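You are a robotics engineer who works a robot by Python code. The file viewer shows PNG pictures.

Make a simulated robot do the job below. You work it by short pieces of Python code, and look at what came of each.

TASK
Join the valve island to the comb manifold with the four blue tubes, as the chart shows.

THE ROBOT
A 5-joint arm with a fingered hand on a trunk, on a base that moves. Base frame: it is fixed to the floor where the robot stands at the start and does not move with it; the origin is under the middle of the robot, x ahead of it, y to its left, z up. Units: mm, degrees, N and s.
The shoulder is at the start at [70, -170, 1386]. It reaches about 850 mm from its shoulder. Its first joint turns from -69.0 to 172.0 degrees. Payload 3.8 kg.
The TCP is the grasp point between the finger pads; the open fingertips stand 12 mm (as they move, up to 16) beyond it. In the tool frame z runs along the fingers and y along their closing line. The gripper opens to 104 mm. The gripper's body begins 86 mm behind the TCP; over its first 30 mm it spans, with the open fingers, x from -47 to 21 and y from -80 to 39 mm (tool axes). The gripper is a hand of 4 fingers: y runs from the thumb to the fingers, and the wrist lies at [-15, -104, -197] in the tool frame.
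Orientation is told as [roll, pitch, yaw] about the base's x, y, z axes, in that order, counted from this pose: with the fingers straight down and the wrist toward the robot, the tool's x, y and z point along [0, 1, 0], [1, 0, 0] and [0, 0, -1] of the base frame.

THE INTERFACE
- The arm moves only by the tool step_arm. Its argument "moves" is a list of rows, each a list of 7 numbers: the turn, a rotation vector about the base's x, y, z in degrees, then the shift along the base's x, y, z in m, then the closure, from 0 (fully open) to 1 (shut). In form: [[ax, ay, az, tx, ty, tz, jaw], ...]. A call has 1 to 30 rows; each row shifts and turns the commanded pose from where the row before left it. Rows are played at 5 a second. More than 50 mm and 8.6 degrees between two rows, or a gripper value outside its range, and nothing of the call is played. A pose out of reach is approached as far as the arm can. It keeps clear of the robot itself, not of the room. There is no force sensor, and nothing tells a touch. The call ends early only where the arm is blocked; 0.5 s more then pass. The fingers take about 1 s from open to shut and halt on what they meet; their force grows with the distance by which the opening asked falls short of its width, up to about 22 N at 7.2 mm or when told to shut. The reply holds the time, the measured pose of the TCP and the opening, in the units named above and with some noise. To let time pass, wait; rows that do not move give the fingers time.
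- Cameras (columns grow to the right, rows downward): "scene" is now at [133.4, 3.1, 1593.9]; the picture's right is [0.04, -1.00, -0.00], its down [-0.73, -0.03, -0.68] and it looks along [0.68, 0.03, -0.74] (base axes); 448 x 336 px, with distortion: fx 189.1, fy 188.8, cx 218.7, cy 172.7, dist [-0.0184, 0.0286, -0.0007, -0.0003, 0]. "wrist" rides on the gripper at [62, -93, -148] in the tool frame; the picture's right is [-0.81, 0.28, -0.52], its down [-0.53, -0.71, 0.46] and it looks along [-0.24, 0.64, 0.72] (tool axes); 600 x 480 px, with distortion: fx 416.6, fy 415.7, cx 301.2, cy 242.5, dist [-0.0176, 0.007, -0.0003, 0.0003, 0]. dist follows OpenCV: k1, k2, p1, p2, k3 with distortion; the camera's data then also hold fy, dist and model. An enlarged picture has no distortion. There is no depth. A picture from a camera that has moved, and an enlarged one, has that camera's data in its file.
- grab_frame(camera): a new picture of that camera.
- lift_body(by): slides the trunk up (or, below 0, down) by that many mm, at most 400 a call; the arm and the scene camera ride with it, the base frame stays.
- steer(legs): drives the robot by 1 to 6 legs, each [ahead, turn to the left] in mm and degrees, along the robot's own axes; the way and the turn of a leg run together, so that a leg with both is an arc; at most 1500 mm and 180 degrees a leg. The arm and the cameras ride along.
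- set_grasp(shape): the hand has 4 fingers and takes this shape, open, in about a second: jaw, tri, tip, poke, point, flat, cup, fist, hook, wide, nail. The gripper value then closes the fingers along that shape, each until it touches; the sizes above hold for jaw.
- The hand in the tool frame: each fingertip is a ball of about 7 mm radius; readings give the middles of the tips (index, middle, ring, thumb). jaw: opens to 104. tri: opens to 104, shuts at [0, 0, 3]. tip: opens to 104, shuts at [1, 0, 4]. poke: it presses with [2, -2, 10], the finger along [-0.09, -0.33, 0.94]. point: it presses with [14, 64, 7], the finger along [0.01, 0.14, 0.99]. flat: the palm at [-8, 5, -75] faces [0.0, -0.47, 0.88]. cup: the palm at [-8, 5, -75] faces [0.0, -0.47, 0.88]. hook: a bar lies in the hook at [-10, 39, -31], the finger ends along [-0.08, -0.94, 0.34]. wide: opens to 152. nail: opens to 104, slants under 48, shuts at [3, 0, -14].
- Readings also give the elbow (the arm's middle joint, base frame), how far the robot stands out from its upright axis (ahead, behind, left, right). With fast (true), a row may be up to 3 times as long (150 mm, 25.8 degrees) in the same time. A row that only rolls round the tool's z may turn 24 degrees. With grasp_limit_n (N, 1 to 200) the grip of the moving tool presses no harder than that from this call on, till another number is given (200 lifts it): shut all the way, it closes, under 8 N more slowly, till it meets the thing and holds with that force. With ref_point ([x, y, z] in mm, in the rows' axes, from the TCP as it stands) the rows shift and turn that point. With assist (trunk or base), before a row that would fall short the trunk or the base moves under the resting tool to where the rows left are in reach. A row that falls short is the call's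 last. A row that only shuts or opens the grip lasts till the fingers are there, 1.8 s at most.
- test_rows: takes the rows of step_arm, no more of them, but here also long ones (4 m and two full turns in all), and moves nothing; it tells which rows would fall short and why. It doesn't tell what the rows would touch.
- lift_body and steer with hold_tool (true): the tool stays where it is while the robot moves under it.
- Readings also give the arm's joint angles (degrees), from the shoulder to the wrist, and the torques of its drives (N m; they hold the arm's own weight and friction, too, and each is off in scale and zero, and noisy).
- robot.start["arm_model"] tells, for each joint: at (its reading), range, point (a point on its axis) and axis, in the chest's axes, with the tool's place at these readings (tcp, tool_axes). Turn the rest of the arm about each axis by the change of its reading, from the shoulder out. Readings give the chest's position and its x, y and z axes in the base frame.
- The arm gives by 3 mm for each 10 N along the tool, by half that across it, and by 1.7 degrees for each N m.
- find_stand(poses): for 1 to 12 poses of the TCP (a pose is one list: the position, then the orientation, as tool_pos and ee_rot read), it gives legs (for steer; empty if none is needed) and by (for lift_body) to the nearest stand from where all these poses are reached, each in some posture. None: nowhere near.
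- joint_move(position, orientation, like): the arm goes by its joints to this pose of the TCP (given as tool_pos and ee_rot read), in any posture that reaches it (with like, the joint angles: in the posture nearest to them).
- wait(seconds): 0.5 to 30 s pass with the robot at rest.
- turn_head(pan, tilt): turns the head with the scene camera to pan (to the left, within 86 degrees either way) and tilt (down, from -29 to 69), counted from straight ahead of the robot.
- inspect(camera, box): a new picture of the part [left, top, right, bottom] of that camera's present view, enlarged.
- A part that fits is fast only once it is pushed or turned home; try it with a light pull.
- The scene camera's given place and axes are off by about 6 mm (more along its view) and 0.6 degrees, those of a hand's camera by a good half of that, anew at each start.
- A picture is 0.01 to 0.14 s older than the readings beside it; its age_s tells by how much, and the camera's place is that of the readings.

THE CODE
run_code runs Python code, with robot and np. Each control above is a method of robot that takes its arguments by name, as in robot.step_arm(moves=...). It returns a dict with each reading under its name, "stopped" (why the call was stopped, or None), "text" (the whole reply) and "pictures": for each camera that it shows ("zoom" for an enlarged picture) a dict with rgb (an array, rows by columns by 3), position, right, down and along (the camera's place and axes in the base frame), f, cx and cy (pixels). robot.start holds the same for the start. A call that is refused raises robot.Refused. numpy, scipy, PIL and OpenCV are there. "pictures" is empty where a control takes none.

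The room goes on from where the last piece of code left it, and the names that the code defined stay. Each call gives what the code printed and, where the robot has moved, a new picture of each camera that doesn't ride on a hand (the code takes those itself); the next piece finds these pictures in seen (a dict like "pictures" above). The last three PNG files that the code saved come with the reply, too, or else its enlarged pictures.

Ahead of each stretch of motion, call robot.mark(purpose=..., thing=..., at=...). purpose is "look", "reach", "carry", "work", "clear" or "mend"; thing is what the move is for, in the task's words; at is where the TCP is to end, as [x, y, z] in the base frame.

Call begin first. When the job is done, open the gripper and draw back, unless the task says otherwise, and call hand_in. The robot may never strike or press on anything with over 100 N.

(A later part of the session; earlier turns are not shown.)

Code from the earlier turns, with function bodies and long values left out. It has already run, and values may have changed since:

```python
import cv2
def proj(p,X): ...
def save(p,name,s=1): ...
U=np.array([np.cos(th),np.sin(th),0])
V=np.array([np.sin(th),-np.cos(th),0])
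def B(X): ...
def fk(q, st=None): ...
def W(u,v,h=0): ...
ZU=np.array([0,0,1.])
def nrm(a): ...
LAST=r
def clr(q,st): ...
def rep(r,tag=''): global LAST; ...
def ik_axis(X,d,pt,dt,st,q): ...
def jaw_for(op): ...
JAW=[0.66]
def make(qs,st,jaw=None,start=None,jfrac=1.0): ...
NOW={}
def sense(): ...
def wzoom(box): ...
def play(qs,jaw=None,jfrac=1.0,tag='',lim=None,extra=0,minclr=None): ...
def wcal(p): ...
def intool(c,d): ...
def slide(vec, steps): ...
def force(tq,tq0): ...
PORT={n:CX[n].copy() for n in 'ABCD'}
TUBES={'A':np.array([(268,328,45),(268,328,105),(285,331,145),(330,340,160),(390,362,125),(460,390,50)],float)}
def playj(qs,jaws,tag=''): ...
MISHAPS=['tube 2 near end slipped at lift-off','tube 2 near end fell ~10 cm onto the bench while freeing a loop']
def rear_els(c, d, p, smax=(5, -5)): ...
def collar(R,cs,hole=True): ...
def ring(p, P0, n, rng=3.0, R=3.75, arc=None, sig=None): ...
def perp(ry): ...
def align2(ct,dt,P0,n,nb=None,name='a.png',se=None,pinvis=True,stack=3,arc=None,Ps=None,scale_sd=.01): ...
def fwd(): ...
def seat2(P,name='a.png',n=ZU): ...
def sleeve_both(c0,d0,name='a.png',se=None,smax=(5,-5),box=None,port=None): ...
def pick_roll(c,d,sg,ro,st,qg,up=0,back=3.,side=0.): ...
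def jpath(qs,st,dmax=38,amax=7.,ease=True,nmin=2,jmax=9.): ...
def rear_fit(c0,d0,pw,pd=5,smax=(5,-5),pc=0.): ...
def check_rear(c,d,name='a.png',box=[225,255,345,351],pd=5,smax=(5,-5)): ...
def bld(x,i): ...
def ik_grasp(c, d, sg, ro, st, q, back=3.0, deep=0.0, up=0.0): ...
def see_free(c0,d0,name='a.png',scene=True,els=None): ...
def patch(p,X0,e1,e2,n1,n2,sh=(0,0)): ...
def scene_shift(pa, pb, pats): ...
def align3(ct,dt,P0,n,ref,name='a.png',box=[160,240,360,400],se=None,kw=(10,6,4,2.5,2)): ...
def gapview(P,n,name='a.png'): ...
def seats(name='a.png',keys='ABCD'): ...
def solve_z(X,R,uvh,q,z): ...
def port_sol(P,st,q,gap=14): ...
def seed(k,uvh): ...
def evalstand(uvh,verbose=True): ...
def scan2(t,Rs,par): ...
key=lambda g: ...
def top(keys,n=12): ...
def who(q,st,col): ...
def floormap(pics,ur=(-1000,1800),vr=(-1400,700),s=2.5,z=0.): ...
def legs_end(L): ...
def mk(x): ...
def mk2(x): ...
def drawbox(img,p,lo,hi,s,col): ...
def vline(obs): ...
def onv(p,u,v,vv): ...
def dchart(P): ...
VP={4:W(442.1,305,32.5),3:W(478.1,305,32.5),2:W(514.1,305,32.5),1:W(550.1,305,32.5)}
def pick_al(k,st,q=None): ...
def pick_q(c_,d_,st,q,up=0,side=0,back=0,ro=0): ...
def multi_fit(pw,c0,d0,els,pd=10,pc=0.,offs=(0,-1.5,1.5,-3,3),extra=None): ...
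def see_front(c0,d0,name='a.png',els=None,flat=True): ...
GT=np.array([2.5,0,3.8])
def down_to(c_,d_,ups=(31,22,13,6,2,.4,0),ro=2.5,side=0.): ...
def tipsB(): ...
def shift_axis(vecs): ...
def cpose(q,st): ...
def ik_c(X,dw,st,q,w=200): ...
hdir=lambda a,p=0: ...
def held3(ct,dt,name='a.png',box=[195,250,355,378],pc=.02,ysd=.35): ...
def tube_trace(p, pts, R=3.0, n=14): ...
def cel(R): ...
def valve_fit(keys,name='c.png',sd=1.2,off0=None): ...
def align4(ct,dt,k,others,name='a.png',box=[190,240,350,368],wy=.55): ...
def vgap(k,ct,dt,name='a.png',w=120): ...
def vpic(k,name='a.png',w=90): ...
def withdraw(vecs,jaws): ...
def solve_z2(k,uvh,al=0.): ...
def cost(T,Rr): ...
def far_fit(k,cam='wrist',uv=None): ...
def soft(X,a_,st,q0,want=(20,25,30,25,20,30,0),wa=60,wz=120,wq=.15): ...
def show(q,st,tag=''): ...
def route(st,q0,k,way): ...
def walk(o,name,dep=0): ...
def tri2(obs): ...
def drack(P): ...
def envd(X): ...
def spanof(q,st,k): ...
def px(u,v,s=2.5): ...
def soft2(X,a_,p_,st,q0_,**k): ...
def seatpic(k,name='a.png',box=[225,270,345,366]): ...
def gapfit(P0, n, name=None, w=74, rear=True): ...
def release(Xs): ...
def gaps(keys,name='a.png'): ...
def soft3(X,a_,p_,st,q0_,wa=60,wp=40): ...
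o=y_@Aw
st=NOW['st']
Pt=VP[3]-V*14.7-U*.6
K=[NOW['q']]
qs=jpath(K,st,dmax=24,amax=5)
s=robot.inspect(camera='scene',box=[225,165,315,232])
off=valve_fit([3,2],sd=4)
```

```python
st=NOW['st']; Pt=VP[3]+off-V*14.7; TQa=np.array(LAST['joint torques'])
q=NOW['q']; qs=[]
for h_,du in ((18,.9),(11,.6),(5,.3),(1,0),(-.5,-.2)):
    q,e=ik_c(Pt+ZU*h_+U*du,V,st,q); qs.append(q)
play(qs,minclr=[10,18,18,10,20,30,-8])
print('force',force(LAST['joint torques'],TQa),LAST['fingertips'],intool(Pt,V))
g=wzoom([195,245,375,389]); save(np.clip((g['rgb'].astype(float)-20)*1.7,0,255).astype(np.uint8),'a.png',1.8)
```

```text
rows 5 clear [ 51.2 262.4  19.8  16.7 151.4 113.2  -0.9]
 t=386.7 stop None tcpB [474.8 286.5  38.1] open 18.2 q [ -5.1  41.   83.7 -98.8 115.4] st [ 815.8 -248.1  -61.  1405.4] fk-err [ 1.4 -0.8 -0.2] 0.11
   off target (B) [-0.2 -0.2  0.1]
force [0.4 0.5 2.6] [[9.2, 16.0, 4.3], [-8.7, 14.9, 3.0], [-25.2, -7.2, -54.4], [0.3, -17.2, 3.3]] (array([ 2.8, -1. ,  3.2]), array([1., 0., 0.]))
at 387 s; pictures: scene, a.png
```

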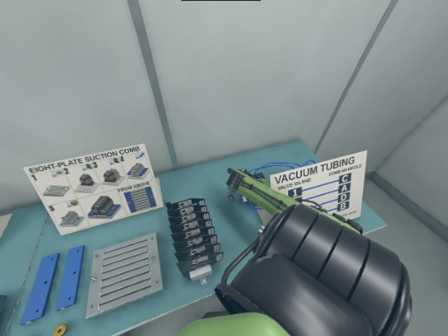

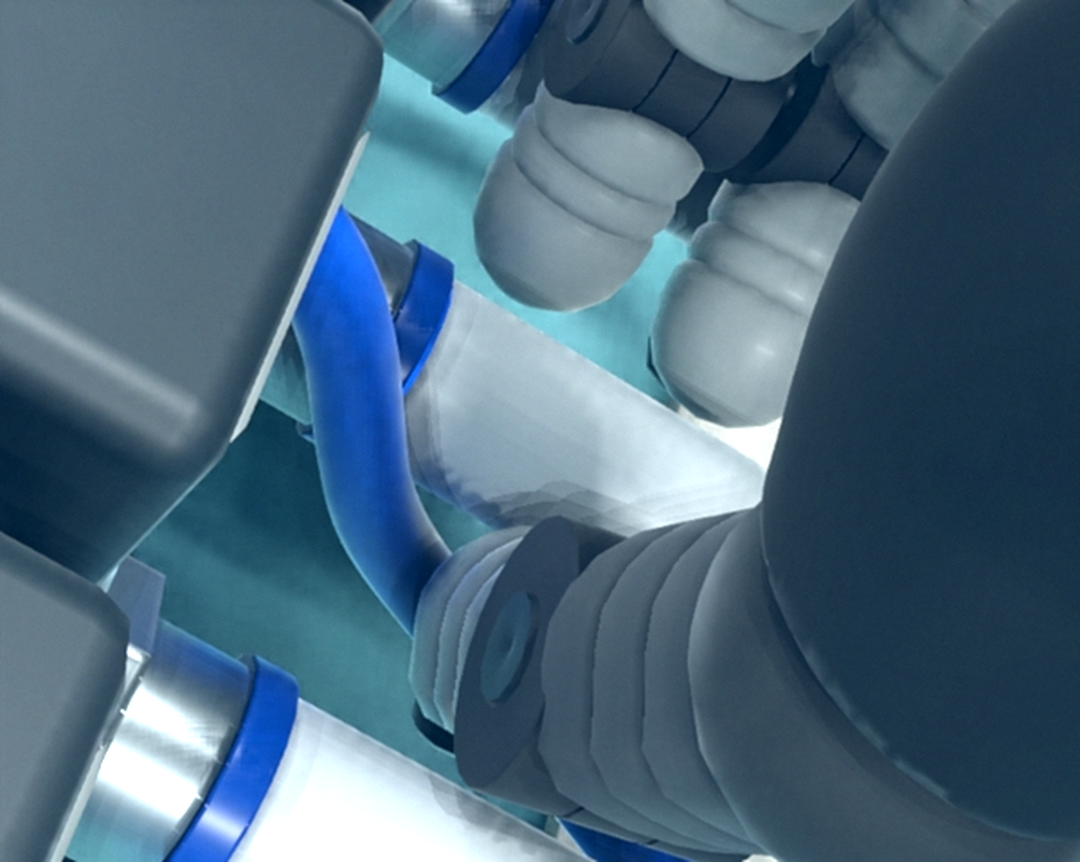

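```python
robot.mark(purpose='work',thing="press the coupling fully home in valve port 3",at=(Pt+V*.7+ZU*3.3).tolist())
TQ0=np.array(LAST['joint torques']); st=NOW['st']; ct,dt=intool(Pt,V)
qs=slide(V*7.5,[.25,.6,.9,1])
rows=[[0,0,0,0,0,0,1.0]]; JAW[0]=1.0; rows+=make(qs,st,None,fk(NOW['q'],st)[:2])
r=robot.step_arm(moves=rows,grasp_limit_n=18); rep(r); sense()
print('force',force(LAST['joint torques'],TQ0),LAST['fingertips'])
g=wzoom([225,265,345,361]); save(np.clip((g['rgb'].astype(float)-20)*1.7,0,255).astype(np.uint8),'a.png',1.8)
```

```text
t=388.7 stop None tcpB [474.1 289.7  37.5] open 5.3 q [ -3.8  40.7  82.1 -99.  114.6] st [ 816.2 -250.6  -61.1 1406. ] fk-err [-0.   2.5 -0.2] 0.12
force [-0.4 -8.8 -1.6] [[10.1, 8.9, 4.0], [-7.7, 8.7, 4.9], [-25.2, -4.9, -64.7], [-0.9, -13.4, 2.5]]
at 389 s; pictures: scene, a.png
```

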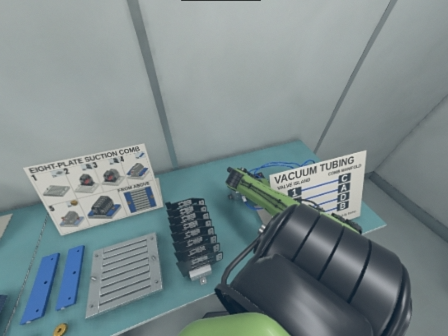

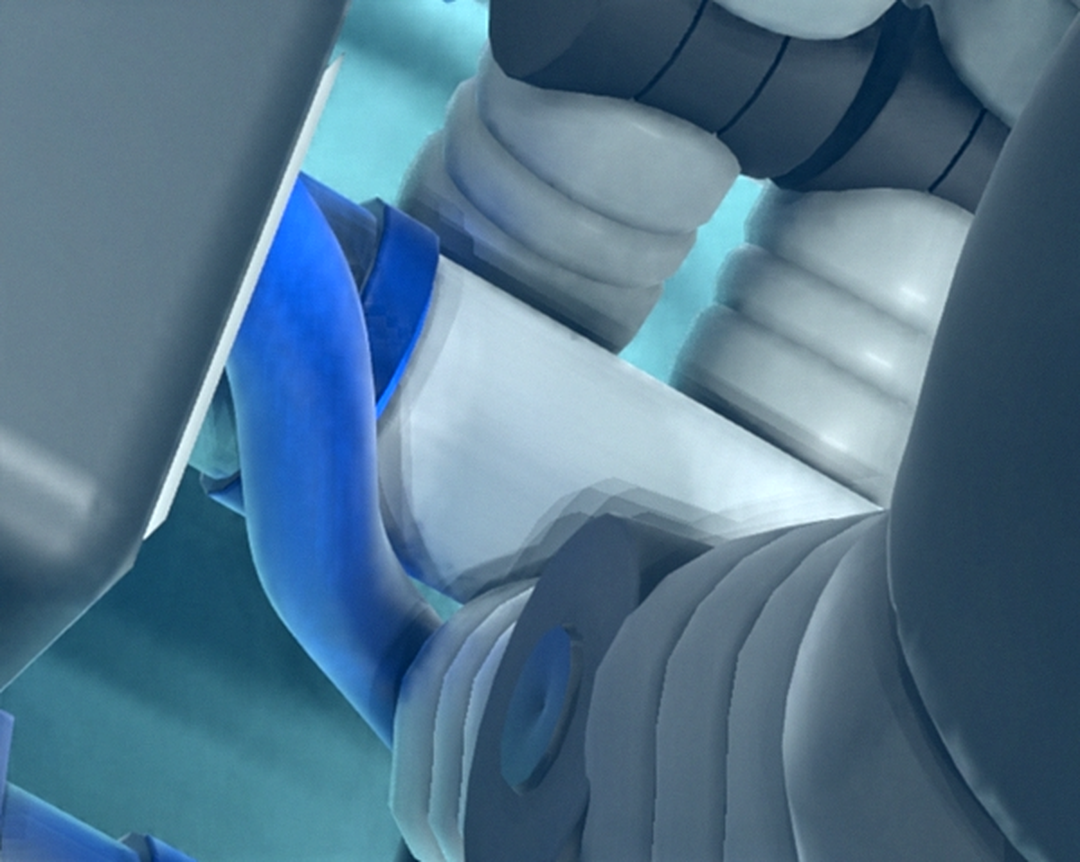

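```python
play(slide(V*3.2+U*.5,[.5,1]),lim=200,minclr=[10,18,17,3,20,30,-10])
print('force',force(LAST['joint torques'],TQ0),LAST['fingertips'])
g=wzoom([225,265,345,361]); save(np.clip((g['rgb'].astype(float)-20)*1.7,0,255).astype(np.uint8),'a.png',1.8)
```

```text
rows 2 clear [ 50.5 256.3  19.7  11.6 149.9 114.4  -4.8]
 t=389.2 stop None tcpB [474.1 290.6  37.3] open 5.1 q [ -3.5  40.7  81.6 -98.5 114.3] st [ 816.3 -251.   -61.1 1406. ] fk-err [ 0.6  1.5 -0.6] 0.18
   off target (B) [-0.2 -1.6 -0.5]
force [  0.6 -11.6  -0.4] [[10.1, 8.9, 4.0], [-11.4, 9.1, 3.7], [-24.0, -3.7, -66.5], [-3.2, -12.4, 3.0]]
at 389 s; pictures: scene, a.png
```

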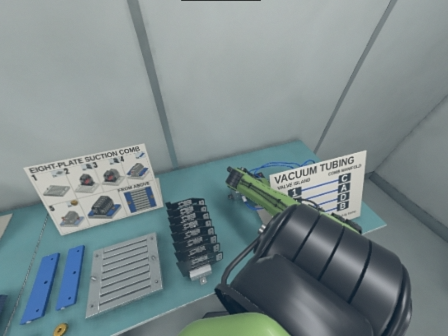

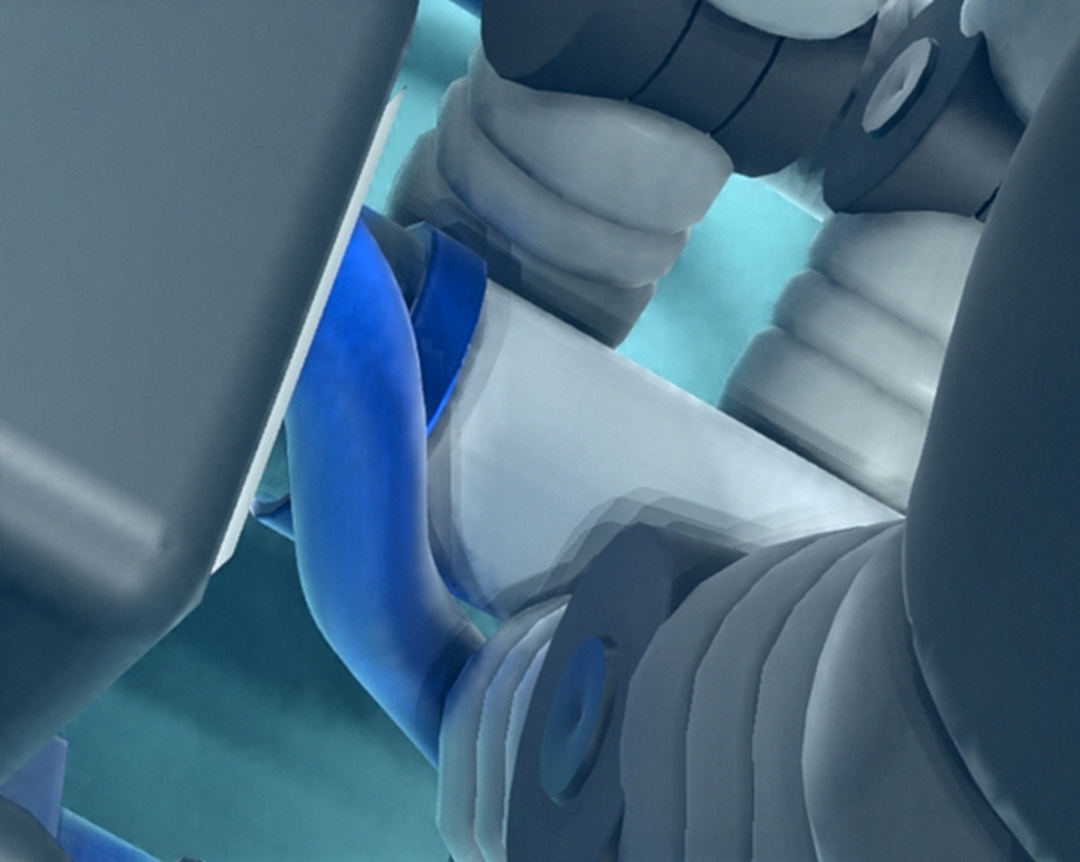

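```python
Xf=W(570,292,175)
robot.mark(purpose='clear',thing="tube coupling in valve port 3",at=Xf.tolist())
st=NOW['st']; q=NOW['q']; tf,Rf,_=fk(q,st); ex=np.array([1.,0,0]); qs=[]
for vec in [-V*3,-V*6.5,-V*8,-V*9.5+ZU*2.5+U*.2,-V*10+ZU*10+U*1.2,-V*10+ZU*25+U*4]:
    q,e=ik_axis(tf+Rf@GT+vec,Rf[:,0],GT,ex,st,q); qs.append(q)
ct,dt=np.array([2.5,-.5,3.8]),ex
K=[q]
for X,a_,p_ in [((492,286,95),89,6),((528,290,135),87,12),((570,292,175),84,19)]:
    K.append(soft3(W(*X),a_,p_,st,K[-1])); show(K[-1],st)
q2=list(jpath(K,st,dmax=24,amax=5,ease=False)); q2=q2[:-1]+[q2[-2]*.35+q2[-1]*.65,q2[-2]*.08+q2[-1]*.92,q2[-1]]
J18=jaw_for(18); hs=[B(fk(q,st)[0])[2] for q in q2]; print(np.round(hs))
jw=[J18*(1-np.clip((h_-105)/(hs[-1]-2-105),0,1)) for h_ in hs]; jw[-1]=0.
print(np.round(jw,2), np.array([clr(q,st) for q in qs+q2]).min(0))
playj(qs+q2,[1,1,jaw_for(13),J18,J18,J18]+[float(j) for j in jw])
save(NOW['w']['rgb'],'b.png',1.6)
ims=[]
for k in (1,2,3,4):
    u,v=proj(wcal(NOW['w']),VP[k]); g=wzoom([int(u-25),int(v-20),int(u+25),int(v+20)]); ims.append(np.clip((cv2.resize(g['rgb'],(600,480)).astype(float)-20)*1.6,0,255).astype(np.uint8))
save(np.vstack([np.hstack(ims[:2]),np.hstack(ims[2:])]),'a.png')
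```

```text
q [  -8.   45.   98. -109.  119.] X [492. 286.  95.] head 89 pitch 6 clr [112. 279.  42.  34. 187. 135.  33.] z [-0.2  0.1 -1. ] span 337
 q [ -10.   46.  108. -111.  121.] X [528. 294. 132.] head 84 pitch 12 clr [147. 296.  39.  58. 233. 152.  74.] z [-0.1  0.2 -1. ] span 375
 q [ -12.   47.  121. -111.  130.] X [575. 296. 172.] head 83 pitch 23 clr [181. 322.  38.  92. 289. 142. 119.] z [-0.   0.4 -0.9] span 427
[ 84. 103. 119. 134. 149. 163. 170. 173. 174.]
[0.8 0.8 0.7 0.5 0.3 0.1 0.  0.  0. ] [ 49.9 261.7  20.2  16.3 150.2 112.5  -2. ]
rows 15 clear [ 49.9 261.7  20.2  16.3 150.2 112.5  -2. ]
 t=392.5 stop None tcpB [574.6 300.5 174.6] open 95.9 q [ -11.4   47.5  120.5 -110.5  130.3] st [ 814.3 -248.8  -61.  1405.2] fk-err [-1.3 -0.1  0.7] 0.23
   off target (B) [-1.2  7.1  0.6]
at 396 s; pictures: scene, b.png, a.png
```

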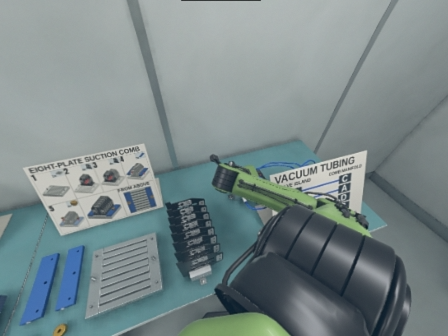

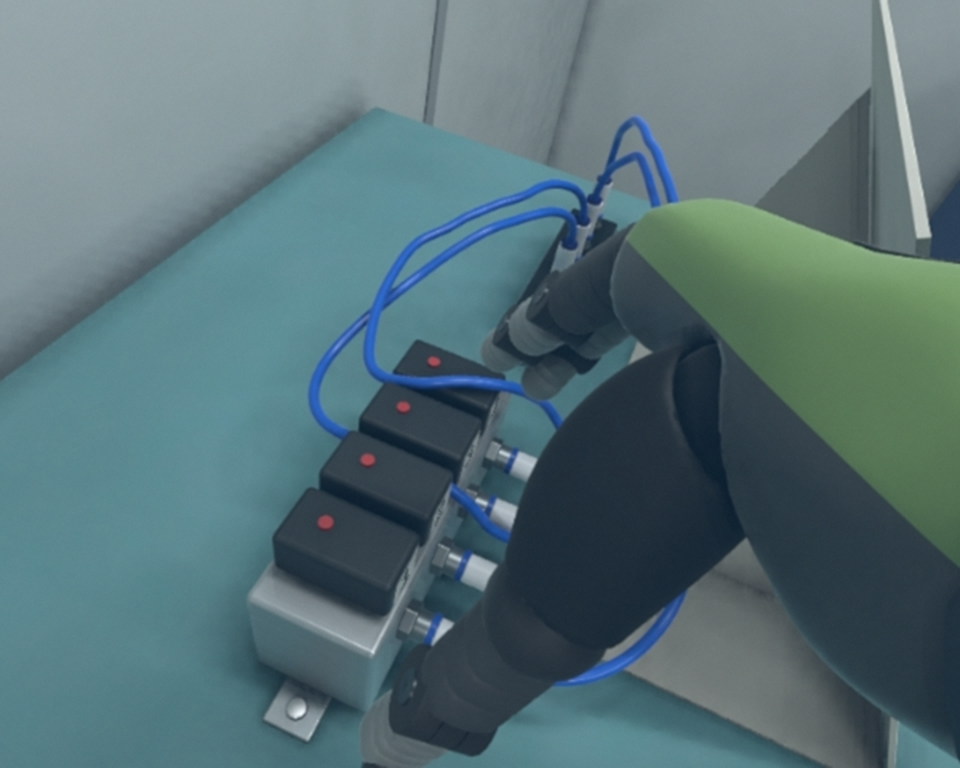

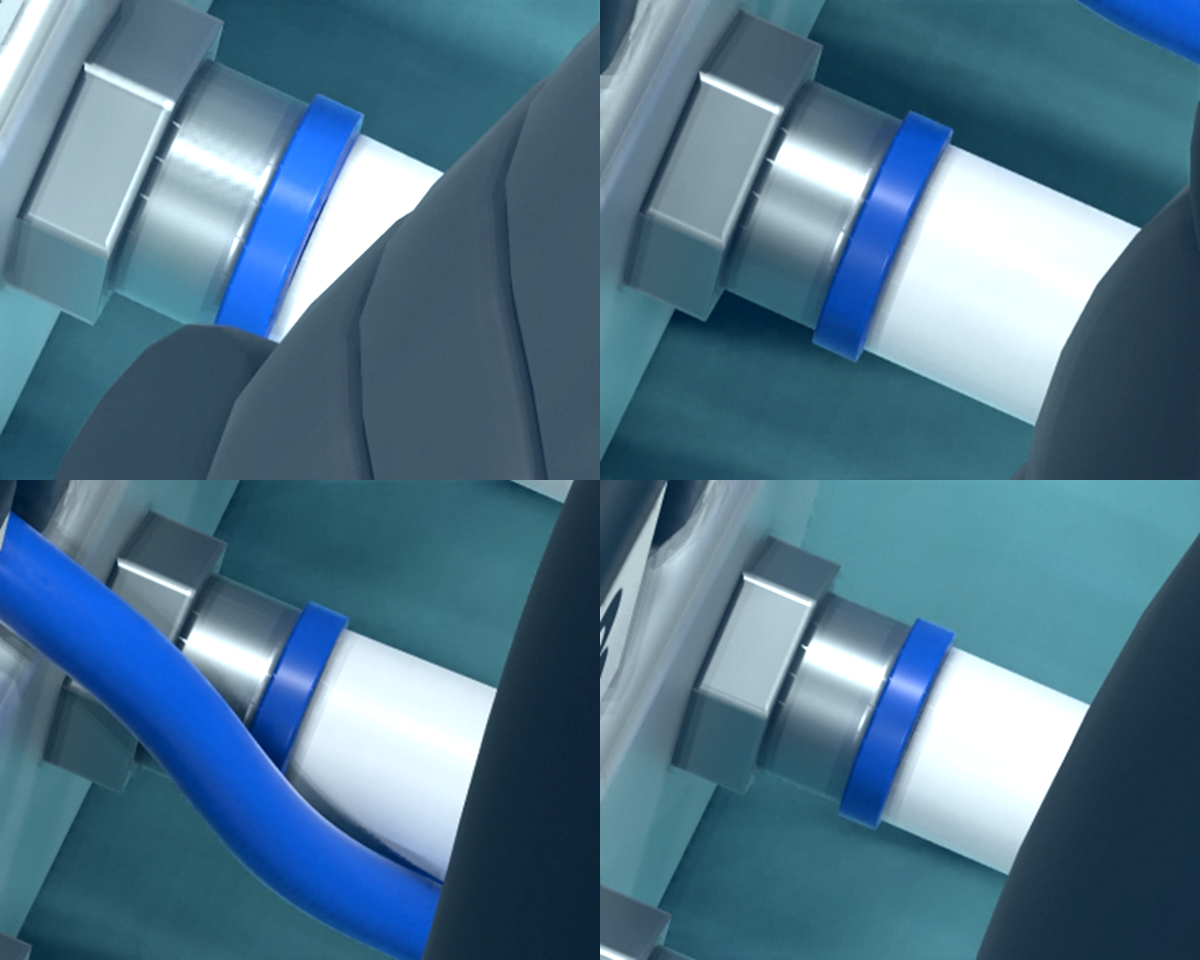

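```python
sense()
u,v=proj(wcal(NOW['w']),(PORT['B']+PORT['C'])/2+ZU*18); zs=[wzoom([int(u-50),int(v-40),int(u+50),int(v+40)]) for _ in range(3)]; pw=wcal(zs[0]); pw['rgb']=np.clip((np.mean([z['rgb'] for z in zs],0)-20)*1.6,0,255).astype(np.uint8)
im=cv2.resize(pw['rgb'],None,fx=2.2,fy=2.2,interpolation=cv2.INTER_CUBIC).copy()
for k in 'ABCD':
    for r_,h_,col in ((7,28,(255,0,0)),(8,0,(255,255,0))):
        for t_ in np.radians(np.arange(-90,20,9.)):
            u,v=proj(pw,PORT[k]+o+ZU*h_+r_*(np.cos(t_)*U+np.sin(t_)*V)); cv2.circle(im,(int(round((u+.5)*2.2-.5)),int(round((v+.5)*2.2-.5))),1,col,-1)
save(im,'a.png')
s=robot.inspect(camera='scene',box=[140,110,400,305]); save(s['pictures']['zoom']['rgb'],'b.png',2.5)
print(MISHAPS)
```

```text
['tube 2 near end slipped at lift-off', 'tube 2 near end fell ~10 cm onto the bench while freeing a loop', 't4 near end slipped out of the pinch at the end of its carry and fell ~8 cm across the comb', 'fingertips slid up off the port-3 sleeve at the end of the pull test; coupling stayed seated', "A's free end slipped from the pinch on the way to the valve and fell back on the bench, across C's tube", 'port 2 coupling stood 1 mm proud after the light pull; a harder test pull (~11 N) freed it; drawn clear and pressed home again']
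at 400 s; pictures: a.png, b.png
```

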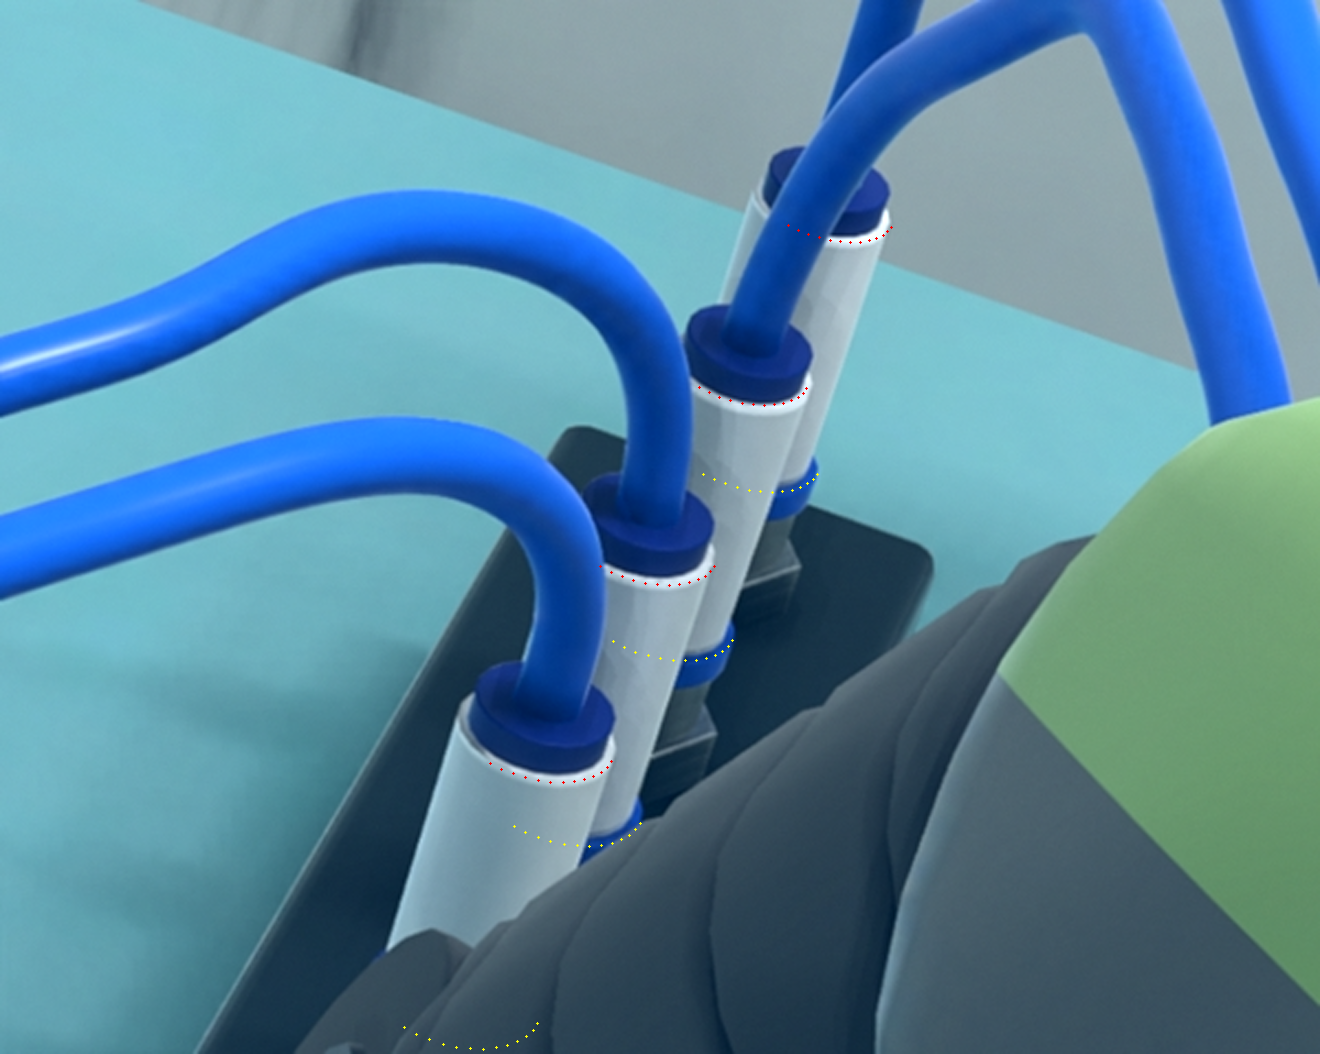

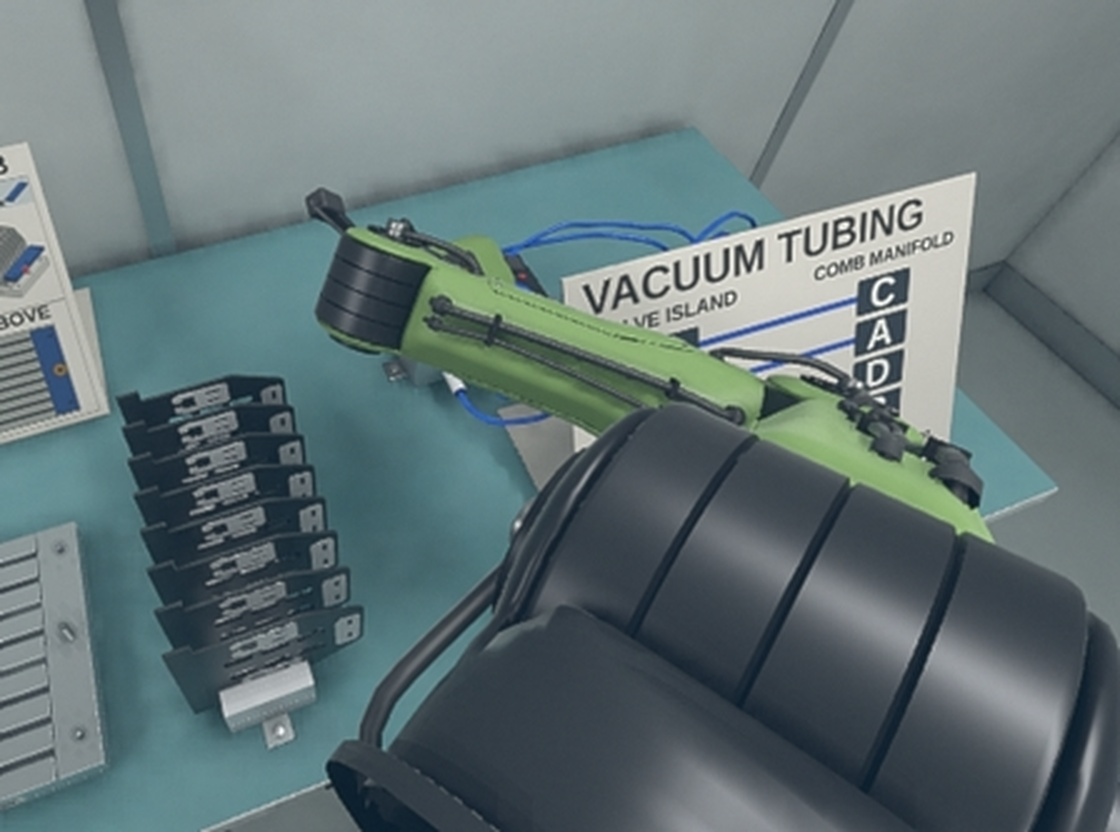

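Request:
hand_in()

```text
Handed in.
```

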